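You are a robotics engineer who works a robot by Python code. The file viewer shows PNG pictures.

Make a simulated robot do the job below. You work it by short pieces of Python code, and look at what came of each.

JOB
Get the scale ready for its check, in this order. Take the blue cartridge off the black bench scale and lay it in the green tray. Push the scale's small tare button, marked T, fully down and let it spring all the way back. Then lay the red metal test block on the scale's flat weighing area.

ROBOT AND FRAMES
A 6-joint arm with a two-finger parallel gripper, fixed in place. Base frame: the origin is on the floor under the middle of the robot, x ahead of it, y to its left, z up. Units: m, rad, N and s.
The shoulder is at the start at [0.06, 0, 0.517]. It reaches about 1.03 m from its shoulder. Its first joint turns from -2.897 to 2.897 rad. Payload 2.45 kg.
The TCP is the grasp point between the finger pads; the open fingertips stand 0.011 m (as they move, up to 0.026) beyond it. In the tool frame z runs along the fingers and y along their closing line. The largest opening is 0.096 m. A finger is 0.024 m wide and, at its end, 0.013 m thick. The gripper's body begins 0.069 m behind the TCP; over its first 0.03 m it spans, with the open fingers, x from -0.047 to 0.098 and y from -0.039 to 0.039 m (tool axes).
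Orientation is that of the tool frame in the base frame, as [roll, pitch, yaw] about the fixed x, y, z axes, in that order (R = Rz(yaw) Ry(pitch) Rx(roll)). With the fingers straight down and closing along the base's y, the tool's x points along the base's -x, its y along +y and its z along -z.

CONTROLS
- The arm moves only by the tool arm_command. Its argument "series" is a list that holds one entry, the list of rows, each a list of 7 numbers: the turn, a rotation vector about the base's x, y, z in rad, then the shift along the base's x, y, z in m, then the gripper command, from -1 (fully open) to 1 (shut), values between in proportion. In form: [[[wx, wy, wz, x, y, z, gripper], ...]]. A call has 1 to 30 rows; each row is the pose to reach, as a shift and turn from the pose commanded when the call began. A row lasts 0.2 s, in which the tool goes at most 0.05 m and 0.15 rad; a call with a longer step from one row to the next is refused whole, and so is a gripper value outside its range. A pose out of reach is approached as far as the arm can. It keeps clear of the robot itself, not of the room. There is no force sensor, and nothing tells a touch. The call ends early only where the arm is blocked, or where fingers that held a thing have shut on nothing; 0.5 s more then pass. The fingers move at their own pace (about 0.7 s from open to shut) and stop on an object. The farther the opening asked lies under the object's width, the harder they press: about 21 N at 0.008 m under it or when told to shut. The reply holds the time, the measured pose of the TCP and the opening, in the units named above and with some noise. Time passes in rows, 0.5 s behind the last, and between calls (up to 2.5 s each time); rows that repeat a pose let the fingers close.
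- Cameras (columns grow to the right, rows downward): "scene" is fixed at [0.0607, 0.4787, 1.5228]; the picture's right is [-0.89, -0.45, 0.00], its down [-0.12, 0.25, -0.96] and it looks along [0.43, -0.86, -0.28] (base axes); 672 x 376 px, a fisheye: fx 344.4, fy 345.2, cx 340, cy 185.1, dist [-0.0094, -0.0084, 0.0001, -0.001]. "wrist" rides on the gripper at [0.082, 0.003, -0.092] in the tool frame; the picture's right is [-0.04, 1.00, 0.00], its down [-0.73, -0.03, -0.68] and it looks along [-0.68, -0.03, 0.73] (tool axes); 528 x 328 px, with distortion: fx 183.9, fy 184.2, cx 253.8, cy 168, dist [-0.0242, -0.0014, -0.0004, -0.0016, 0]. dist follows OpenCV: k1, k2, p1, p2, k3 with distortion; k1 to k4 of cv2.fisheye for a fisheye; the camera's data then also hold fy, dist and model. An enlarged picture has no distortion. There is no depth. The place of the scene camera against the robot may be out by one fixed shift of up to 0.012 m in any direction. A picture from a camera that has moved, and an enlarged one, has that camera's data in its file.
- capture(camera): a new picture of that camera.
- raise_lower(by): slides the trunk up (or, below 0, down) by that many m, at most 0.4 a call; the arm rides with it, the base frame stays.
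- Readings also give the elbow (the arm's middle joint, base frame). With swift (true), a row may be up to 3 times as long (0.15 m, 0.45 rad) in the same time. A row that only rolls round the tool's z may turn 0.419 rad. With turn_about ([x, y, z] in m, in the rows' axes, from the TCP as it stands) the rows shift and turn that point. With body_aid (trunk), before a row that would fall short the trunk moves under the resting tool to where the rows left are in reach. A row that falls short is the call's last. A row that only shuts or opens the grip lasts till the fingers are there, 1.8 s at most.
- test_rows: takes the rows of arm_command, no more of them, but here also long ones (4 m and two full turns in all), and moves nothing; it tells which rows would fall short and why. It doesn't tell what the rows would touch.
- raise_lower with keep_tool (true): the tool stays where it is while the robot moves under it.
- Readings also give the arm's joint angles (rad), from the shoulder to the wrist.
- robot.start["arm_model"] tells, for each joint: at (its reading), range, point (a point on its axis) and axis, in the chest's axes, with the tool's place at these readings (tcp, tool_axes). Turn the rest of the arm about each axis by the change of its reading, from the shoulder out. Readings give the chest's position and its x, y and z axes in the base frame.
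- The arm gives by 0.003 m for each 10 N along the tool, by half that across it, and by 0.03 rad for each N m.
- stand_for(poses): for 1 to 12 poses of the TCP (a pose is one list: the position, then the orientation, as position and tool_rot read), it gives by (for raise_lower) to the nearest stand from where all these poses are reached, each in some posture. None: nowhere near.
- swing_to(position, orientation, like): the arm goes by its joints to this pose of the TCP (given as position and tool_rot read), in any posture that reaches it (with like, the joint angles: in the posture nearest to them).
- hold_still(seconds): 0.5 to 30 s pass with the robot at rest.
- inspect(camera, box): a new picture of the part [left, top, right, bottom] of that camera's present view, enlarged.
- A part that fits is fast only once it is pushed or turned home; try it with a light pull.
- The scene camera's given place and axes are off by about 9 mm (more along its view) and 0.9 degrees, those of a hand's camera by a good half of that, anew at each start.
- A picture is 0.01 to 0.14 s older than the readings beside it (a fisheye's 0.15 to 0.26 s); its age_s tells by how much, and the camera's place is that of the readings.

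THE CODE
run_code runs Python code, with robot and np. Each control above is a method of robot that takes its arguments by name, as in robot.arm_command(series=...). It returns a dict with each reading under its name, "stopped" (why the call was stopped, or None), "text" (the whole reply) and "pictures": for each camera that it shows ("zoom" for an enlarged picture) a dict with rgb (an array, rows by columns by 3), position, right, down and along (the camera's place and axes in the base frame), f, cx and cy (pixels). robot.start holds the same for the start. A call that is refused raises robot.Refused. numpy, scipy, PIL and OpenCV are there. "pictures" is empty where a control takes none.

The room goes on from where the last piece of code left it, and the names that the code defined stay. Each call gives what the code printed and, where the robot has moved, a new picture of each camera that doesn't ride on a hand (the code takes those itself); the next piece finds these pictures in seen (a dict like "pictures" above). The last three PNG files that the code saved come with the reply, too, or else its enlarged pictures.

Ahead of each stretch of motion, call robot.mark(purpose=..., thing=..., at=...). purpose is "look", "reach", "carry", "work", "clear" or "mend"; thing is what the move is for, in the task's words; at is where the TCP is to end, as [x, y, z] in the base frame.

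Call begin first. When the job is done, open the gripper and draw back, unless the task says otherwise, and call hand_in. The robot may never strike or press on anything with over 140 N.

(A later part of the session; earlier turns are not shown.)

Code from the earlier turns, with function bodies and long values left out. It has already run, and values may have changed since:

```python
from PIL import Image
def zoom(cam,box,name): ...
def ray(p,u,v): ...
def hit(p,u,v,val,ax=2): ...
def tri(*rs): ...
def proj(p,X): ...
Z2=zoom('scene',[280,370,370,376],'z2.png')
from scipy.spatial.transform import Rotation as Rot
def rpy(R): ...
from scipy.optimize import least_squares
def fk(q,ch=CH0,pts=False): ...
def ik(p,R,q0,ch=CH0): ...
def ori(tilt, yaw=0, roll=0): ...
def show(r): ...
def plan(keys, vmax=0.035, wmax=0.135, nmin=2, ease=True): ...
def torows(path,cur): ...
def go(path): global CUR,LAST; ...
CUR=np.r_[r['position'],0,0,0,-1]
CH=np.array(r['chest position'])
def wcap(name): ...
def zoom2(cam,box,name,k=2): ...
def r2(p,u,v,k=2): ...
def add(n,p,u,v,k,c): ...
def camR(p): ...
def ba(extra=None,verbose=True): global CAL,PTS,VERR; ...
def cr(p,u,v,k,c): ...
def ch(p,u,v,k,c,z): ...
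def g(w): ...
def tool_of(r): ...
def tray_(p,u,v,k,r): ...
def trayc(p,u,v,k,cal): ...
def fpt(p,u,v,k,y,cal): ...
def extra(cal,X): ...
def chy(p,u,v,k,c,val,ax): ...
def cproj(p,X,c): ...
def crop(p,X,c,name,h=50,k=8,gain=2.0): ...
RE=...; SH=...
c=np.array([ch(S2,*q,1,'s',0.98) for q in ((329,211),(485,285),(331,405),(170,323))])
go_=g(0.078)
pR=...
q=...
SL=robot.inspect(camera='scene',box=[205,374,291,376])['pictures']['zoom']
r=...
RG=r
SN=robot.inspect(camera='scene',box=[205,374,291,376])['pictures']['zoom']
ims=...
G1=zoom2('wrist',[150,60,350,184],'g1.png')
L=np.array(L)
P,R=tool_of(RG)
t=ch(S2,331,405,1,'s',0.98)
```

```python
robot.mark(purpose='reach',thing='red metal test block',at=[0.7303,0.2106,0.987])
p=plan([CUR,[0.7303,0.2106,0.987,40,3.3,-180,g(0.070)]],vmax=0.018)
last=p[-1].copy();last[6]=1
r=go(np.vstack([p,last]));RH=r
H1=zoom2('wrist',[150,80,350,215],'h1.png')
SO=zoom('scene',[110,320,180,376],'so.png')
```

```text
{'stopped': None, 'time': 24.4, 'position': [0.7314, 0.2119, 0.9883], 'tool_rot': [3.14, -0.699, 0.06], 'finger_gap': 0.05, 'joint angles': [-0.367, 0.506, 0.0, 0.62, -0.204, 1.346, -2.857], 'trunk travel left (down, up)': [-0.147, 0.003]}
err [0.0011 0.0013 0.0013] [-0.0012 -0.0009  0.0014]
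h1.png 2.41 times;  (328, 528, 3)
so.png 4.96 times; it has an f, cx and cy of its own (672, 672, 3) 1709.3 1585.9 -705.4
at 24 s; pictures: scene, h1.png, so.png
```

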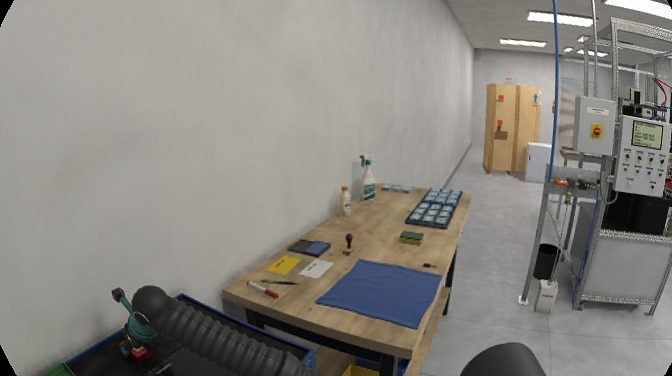

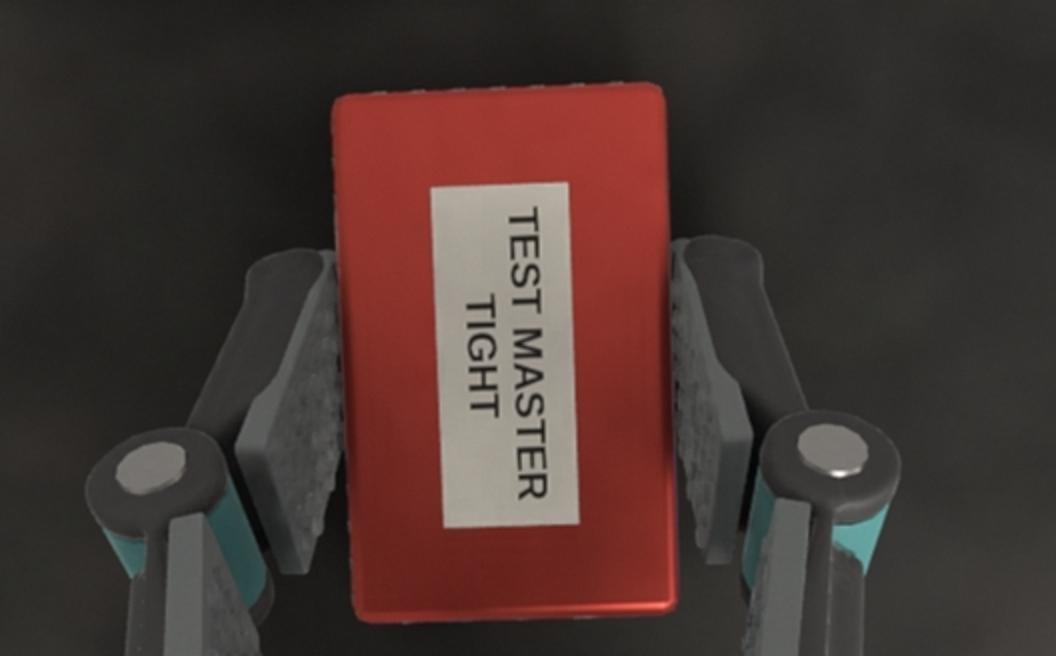

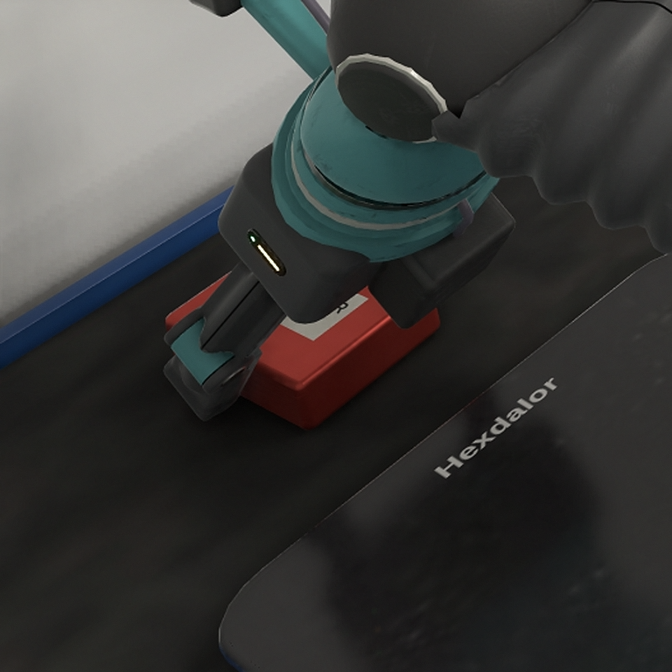

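```python
robot.mark(purpose='carry',thing='red metal test block',at=[0.539,0.2112,1.003])
p=plan([CUR,[0.722,0.2106,1.016,40,3.2,-180,1],[0.665,0.211,1.038,40,2.3,-180,1],[0.575,0.2112,1.034,40,0.6,-180,1],[0.540,0.2112,1.014,40,0,-180,1]],vmax=0.026)
p=np.vstack([p,[0.539,0.2112,1.007,40,0,-180,1],[0.539,0.2112,1.003,40,0,-180,1]]);print(p[:,:3])
t=robot.test_rows(series=[torows(p,CUR)])['text'];print(t)
if t.startswith('every'):
    r=go(p)
    I1=zoom2('wrist',[150,80,350,215],'i1.png')
    SP=zoom('scene',[130,372,280,376],'sp.png')
```

```text
[[0.7285 0.2106 0.9997]
 [0.7162 0.2106 1.0216]
 [0.6931 0.2108 1.0329]
 [0.6679 0.211  1.0379]
 [0.6422 0.2111 1.0378]
 [0.6165 0.2111 1.0369]
 [0.5908 0.2112 1.0354]
 [0.5655 0.2112 1.0314]
 [0.5481 0.2112 1.0203]
 [0.54   0.2112 1.014 ]
 [0.539  0.2112 1.007 ]
 [0.539  0.2112 1.003 ]]
every row is in reach
{'stopped': 'stopped in row 3: the arm was blocked; the commanded pose is now the measured one', 'time': 25.4, 'position': [0.7215, 0.2089, 1.0113], 'tool_rot': [-3.137, -0.711, 0.053], 'finger_gap': 0.05, 'joint angles': [-0.368, 0.527, 0.0, 0.518, -0.201, 1.414, -2.869], 'trunk travel left (down, up)': [-0.148, 0.002]}
err [ 0.1825 -0.0023  0.0083] [ 0.0038 -0.0128  0.056 ]
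i1.png 2.41 times;  (328, 528, 3)
sp.png 3.16 times; it has an f, cx and cy of its own (672, 672, 3) 1090.0 886.1 -399.4
at 25 s; pictures: scene, i1.png, sp.png
```

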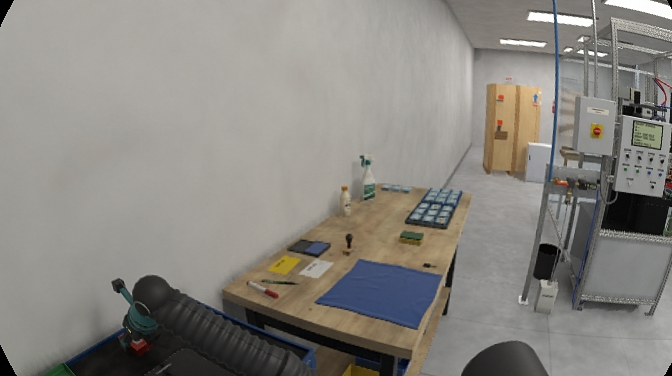

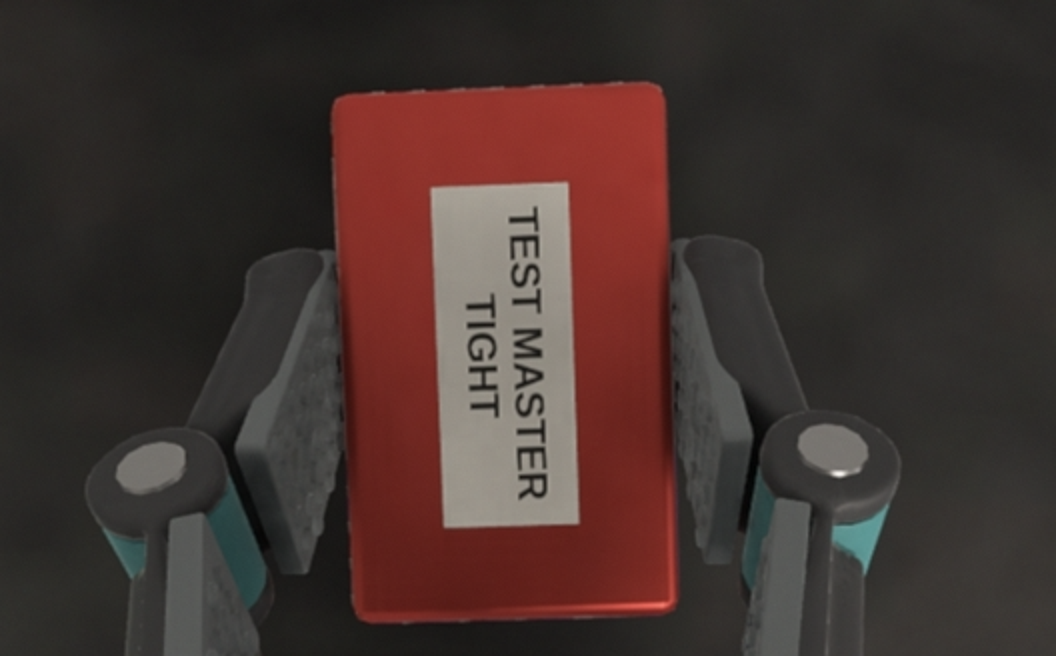

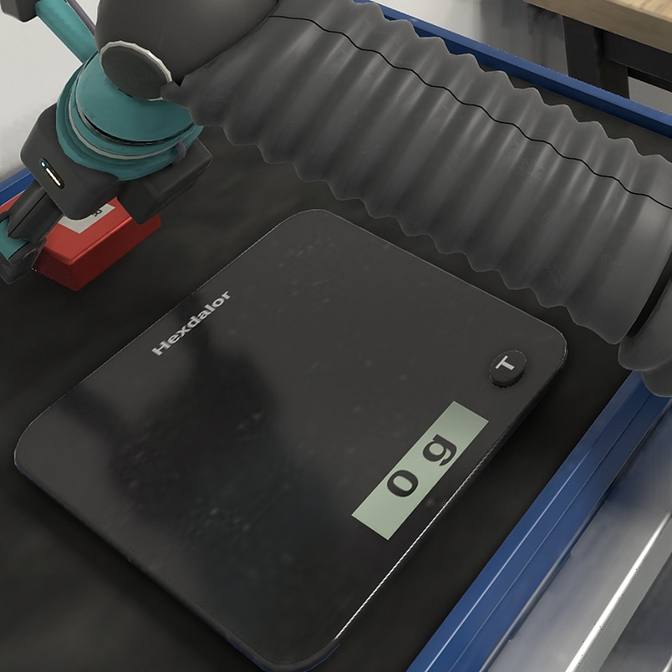

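```python
print(r['text']);print(RH['elbow'],RG['elbow'])
RI=r
q=np.array(RH['joint angles'])
for k in p[:5]:
    q,e=ik(k[:3],ori(*k[3:6]),q,CH);print(k[:3],q,fk(q,CH,True)[2][3])
print('tray elbow',fk(np.array([-0.8136,0.5743,0,0.4834,-0.3561,1.3969,-2.6892]),CH,True)[2][3])
SQ=zoom('scene',[230,372,420,376],'sq.png')
SR=zoom('scene',[130,370,480,376],'sr.png')
```

```text
time: 25.4
position: [0.7215, 0.2089, 1.0113]
tool_rot: [-3.137, -0.711, 0.053]
finger_gap: 0.05
joint angles: [-0.368, 0.527, 0.0, 0.518, -0.201, 1.414, -2.869]
elbow: [0.2864, 0.0868, 0.9521]
joints allow a turn about the tool's z of: [5.76, 0.0]
trunk travel left (down, up): [-0.148, 0.002]
chest position: [-0.0015, -0.0006, 0.6127]
chest axes: [[1.0, 0.0, 0.0014], [0.0, 1.0, 0.0002], [-0.0014, -0.0002, 1.0]]
stopped in row 3: the arm was blocked; the commanded pose is now the measured one
[0.2788, 0.087, 0.9525] [0.2684, 0.0862, 0.9638]
[0.7285 0.2106 0.9997] [-0.3681  0.5381  0.      0.5262 -0.2008  1.4065 -2.867 ] [0.2911 0.0886 0.9482]
[0.7162 0.2106 1.0216] [-0.3769  0.5826  0.      0.3723 -0.2056  1.5157 -2.8796] [0.304  0.0961 0.9369]
[0.6931 0.2108 1.0329] [-0.3948  0.4926  0.      0.4995 -0.2211  1.4835 -2.8521] [0.2743 0.0887 0.9591]
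[0.6679 0.211  1.0379] [-0.416   0.3951  0.      0.649  -0.2399  1.4384 -2.8164] [0.2404 0.0791 0.98  ]
[0.6422 0.2111 1.0378] [-0.4398  0.3038  0.      0.7926 -0.2615  1.3947 -2.7759] [0.2073 0.0687 0.9965]
tray elbow [0.2384 0.1881 0.939 ]
sq.png 3.05 times; it has an f, cx and cy of its own (672, 672, 3) 1049.6 392.3 -321.2
sr.png 1.50 times; it has an f, cx and cy of its own (672, 672, 3) 515.8 419.3 -8.7
at 25 s; pictures: sq.png, sr.png
```

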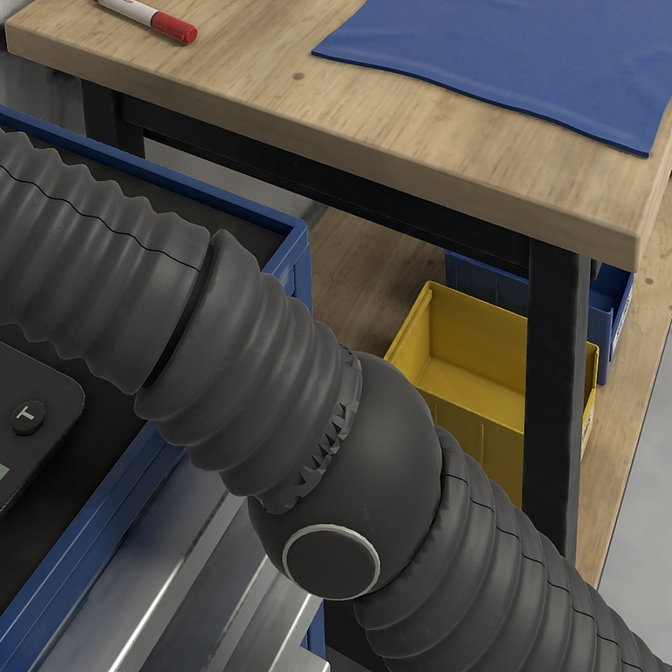

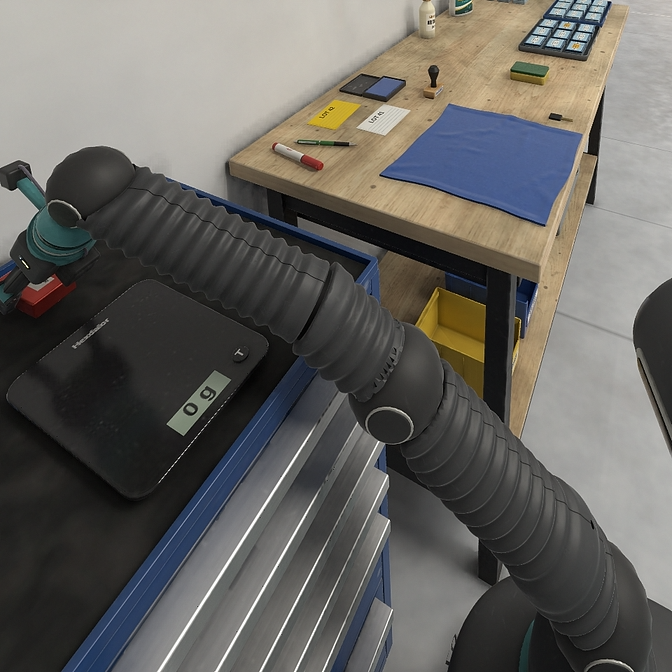

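```python
P,R=tool_of(RI)
s_=least_squares(lambda a:Rot.from_matrix(ori(*a)@R.T).as_rotvec(),[40,3,-180]);CUR=np.r_[P,s_.x,1];print(CUR)
p=plan([CUR,[0.700,0.2095,1.019,42,2.8,-180,1],[0.655,0.2105,1.033,42,2.1,-180,1],[0.575,0.2112,1.032,40.5,0.6,-180,1],[0.540,0.2112,1.014,40,0,-180,1]],vmax=0.026)
p=np.vstack([p,[0.539,0.2112,1.008,40,0,-180,1],[0.539,0.2112,1.0035,40,0,-180,1]])
q=np.array(RI['joint angles'])
for k in np.vstack([CUR,p]):
    q,e=ik(k[:3],ori(*k[3:6]),q,CH);print(k[:4],q[[1,3,6]],fk(q,CH,True)[2][3])
print(robot.test_rows(series=[torows(p,CUR)])['text'])
```

```text
[   0.7215    0.2089    1.0113   40.738     3.4399 -179.6945    1.    ]
[ 0.7215  0.2089  1.0113 40.738 ] [ 0.5235  0.5214 -2.8656] [0.2863 0.0873 0.9518]
[ 0.7099  0.2092  1.0156 41.6365] [ 0.4617  0.6223 -2.8444] [0.2653 0.0819 0.9661]
[ 0.6868  0.2098  1.0242 42.    ] [ 0.388   0.7196 -2.8139] [0.239  0.0757 0.9814]
[ 0.6634  0.2104  1.0322 42.    ] [ 0.3273  0.7899 -2.7877] [0.2166 0.07   0.9925]
[ 0.6388  0.2107  1.033  41.878 ] [ 0.256   0.8918 -2.7516] [0.19   0.0618 1.0038]
[ 0.6141  0.211   1.0328 41.3862] [ 0.195   0.9736 -2.7161] [0.1669 0.054  1.0118]
[ 0.5894  0.2112  1.0324 40.7849] [ 0.1397  1.0433 -2.6809] [0.1458 0.0462 1.0179]
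[ 0.565   0.2112  1.0298 40.3455] [ 0.0837  1.1176 -2.6424] [0.1246 0.0371 1.0227]
[ 0.548   0.2112  1.0198 40.104 ] [ 0.036   1.2014 -2.6057] [0.107  0.0282 1.0258]
[ 0.54    0.2112  1.014  40.    ] [ 0.0133  1.2431 -2.5869] [0.0987 0.0237 1.0269]
[ 0.539   0.2112  1.008  40.    ] [ 0.0046  1.2698 -2.5789] [0.0956 0.0218 1.0273]
[ 0.539   0.2112  1.0035 40.    ] [-0.0001  1.2876 -2.574 ] [0.094  0.0208 1.0275]
every row is in reach
at 25 s; pictures: scene
```

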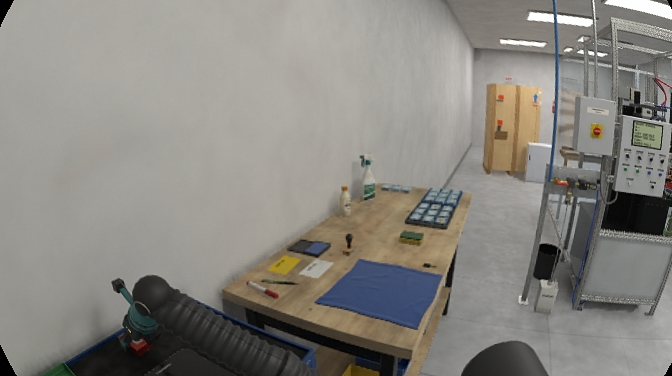

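```python
robot.mark(purpose='carry',thing='red metal test block',at=[0.539,0.2112,1.0035])
r=go(p);RJ=r
I1=zoom2('wrist',[150,80,350,215],'i1.png')
SP=zoom('scene',[130,372,280,376],'sp.png')
SS=robot.inspect(camera='scene',box=[280,370,370,376])['pictures']['zoom']
Image.fromarray(np.hstack([Z2['rgb'],SS['rgb']])).save('drawer.png')
```

```text
{'stopped': None, 'time': 28.1, 'position': [0.5394, 0.2104, 1.0062], 'tool_rot': [3.14, -0.697, 0.006], 'finger_gap': 0.05, 'joint angles': [-0.56, 0.002, 0.0, 1.285, -0.367, 1.258, -2.581], 'trunk travel left (down, up)': [-0.148, 0.002]}
err [ 0.0004 -0.0008  0.0027] [-0.0012  0.0011  0.005 ]
i1.png 2.41 times;  (328, 528, 3)
sp.png 3.16 times; it has an f, cx and cy of its own (672, 672, 3) 1090.0 886.1 -399.4
at 28 s; pictures: scene, i1.png, sp.png, drawer.png
```

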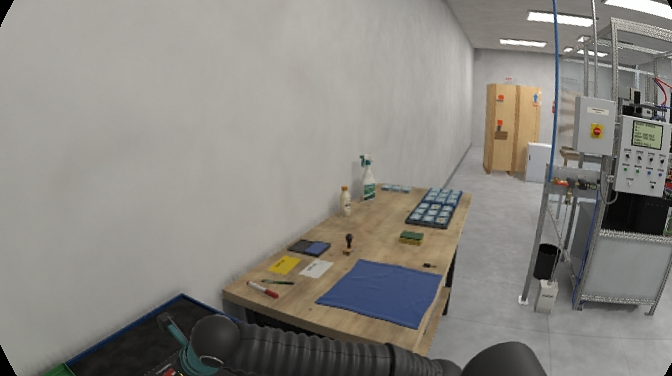

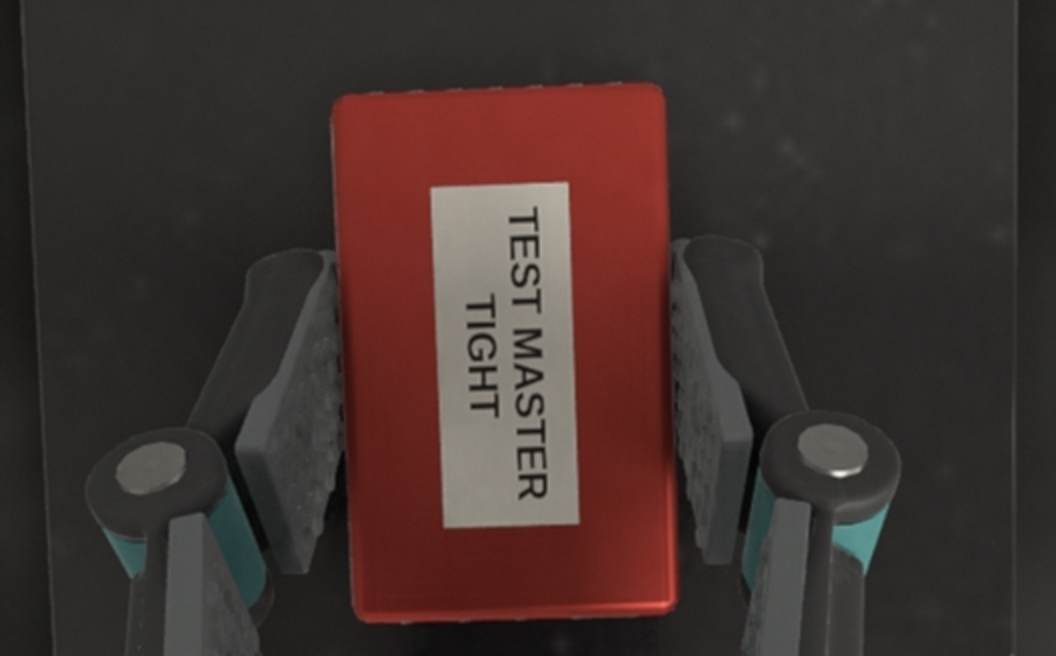

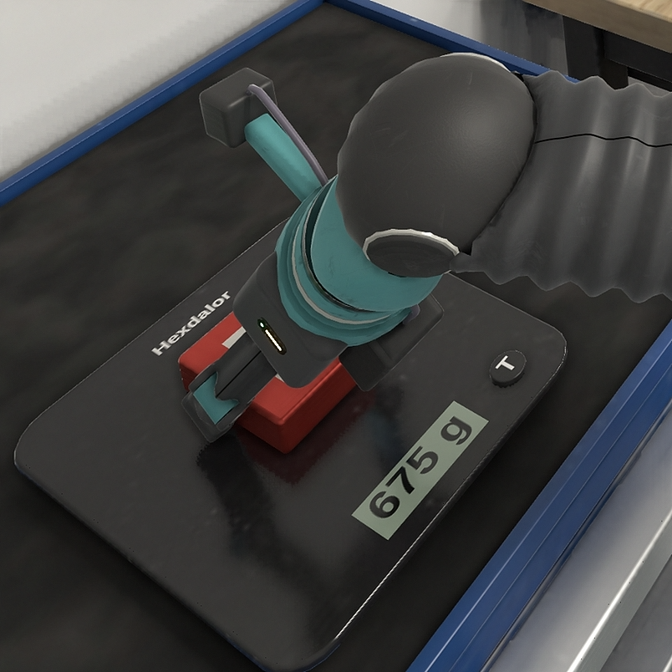

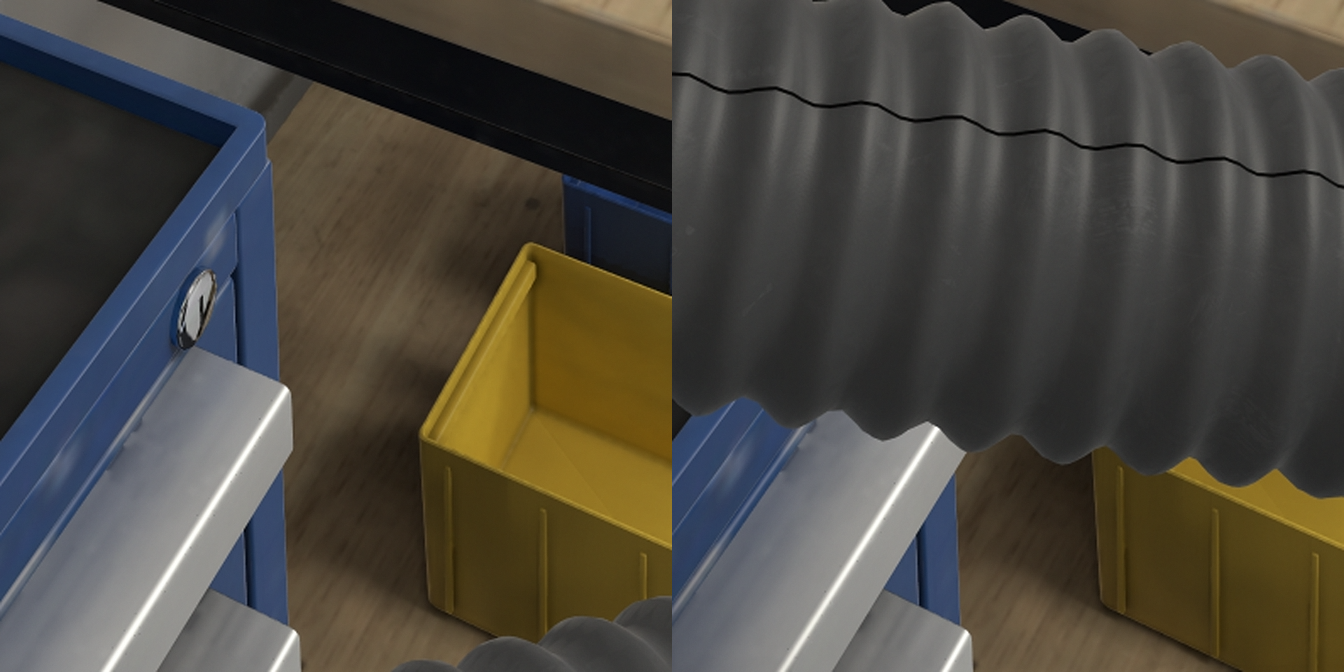

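```python
robot.mark(purpose='clear',thing='red metal test block',at=[0.455,0.2112,1.12])
op=CUR.copy();op[6]=g(0.075)
p=np.vstack([op,plan([op,[0.455,0.2112,1.12,40,0,-180,-1]],vmax=0.035)])
q=np.array(RJ['joint angles'])
for k in p:
    q,e=ik(k[:3],ori(*k[3:6]),q,CH);assert e<1e-3 and fk(q,CH,True)[2][3][0]<0.2
r=go(p)
WK=wcap('wk.png')
SU=zoom('scene',[0,370,400,376],'su.png')
K1=zoom2('wrist',[160,50,360,200],'k1.png')
```

```text
{'stopped': None, 'time': 30.3, 'position': [0.4532, 0.2119, 1.1188], 'tool_rot': [3.139, -0.701, 0.01], 'finger_gap': 0.0941, 'joint angles': [-0.7, 0.005, 0.0, 0.93, -0.428, 1.625, -2.602], 'trunk travel left (down, up)': [-0.148, 0.002]}
err [-0.0018  0.0007 -0.0012] [-0.002  -0.0029  0.0083]
[0.4566 0.2094 1.2423] [-0.0436  0.0235 -0.9987] [-0.0244 -0.9994 -0.0225]
su.png 0.83 times; it has an f, cx and cy of its own (672, 672, 3) 286.9 615.1 56.6
k1.png 2.15 times;  (328, 528, 3)
at 30 s; pictures: scene, wk.png, su.png, k1.png
```

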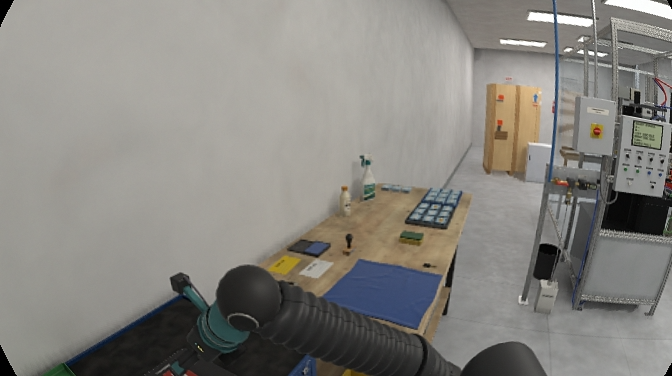

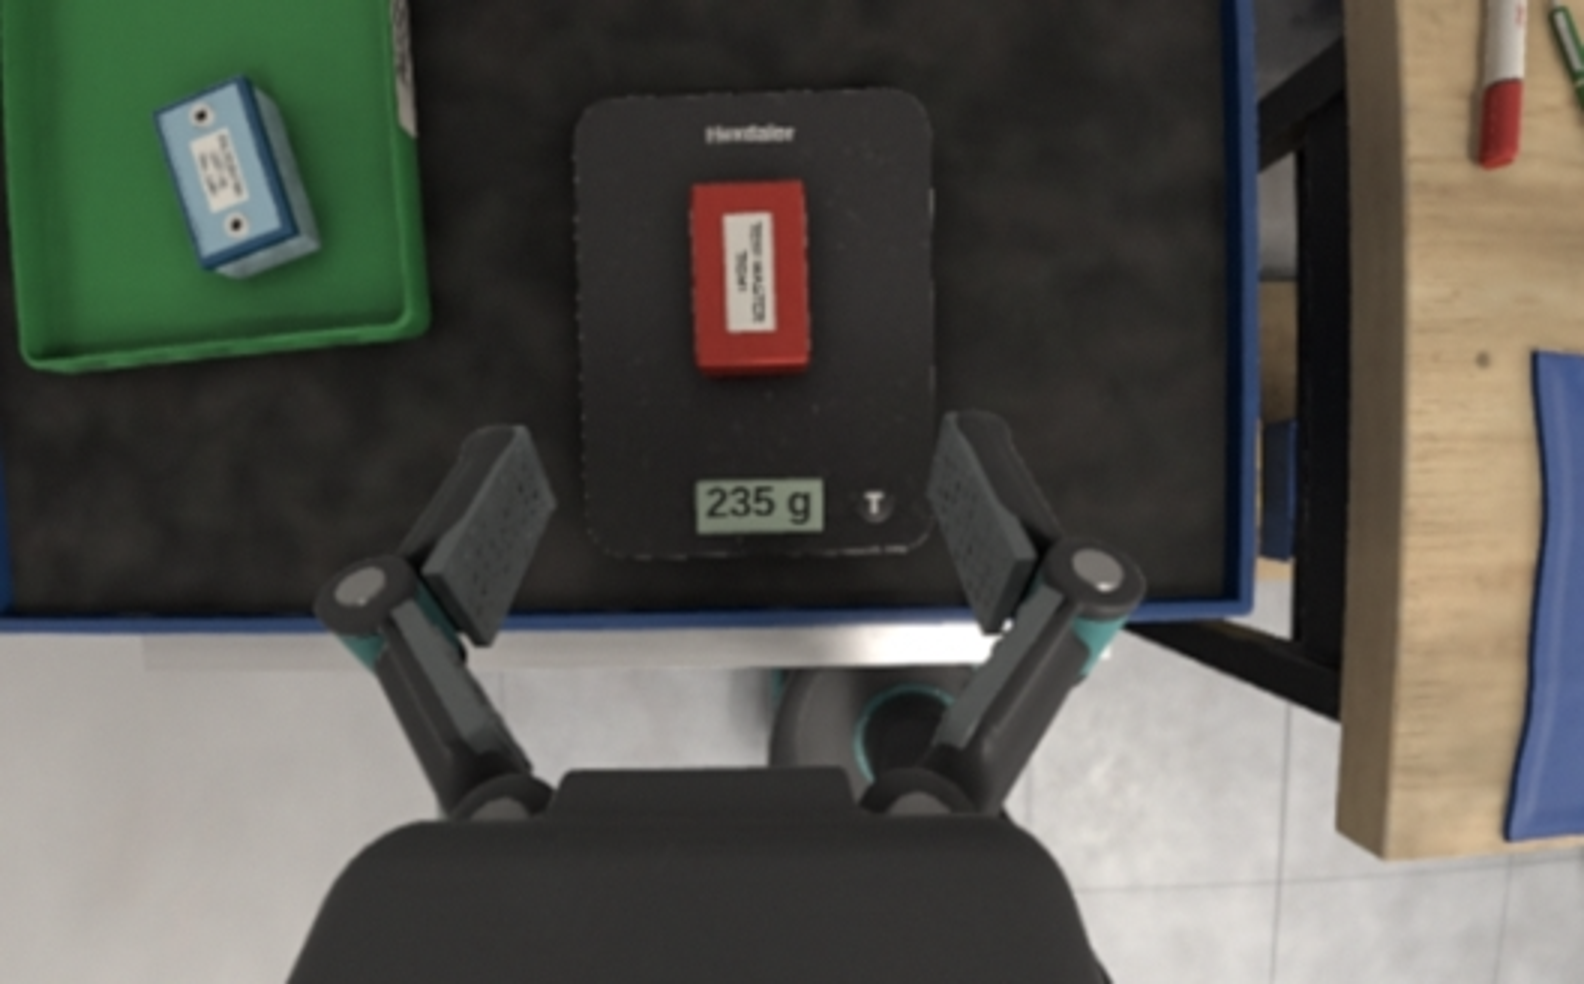

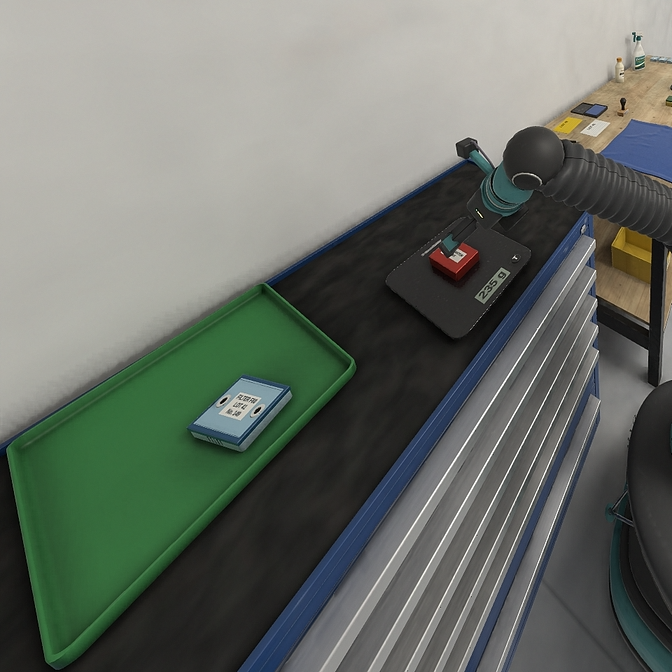

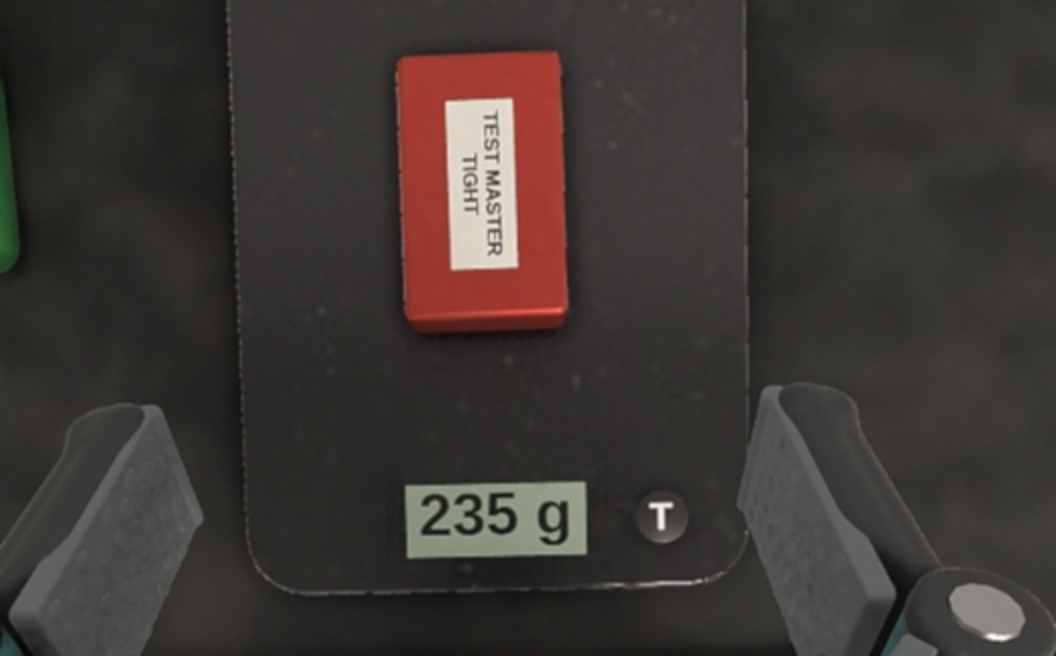

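Request:
hand_in()

```text
Handed in.
```

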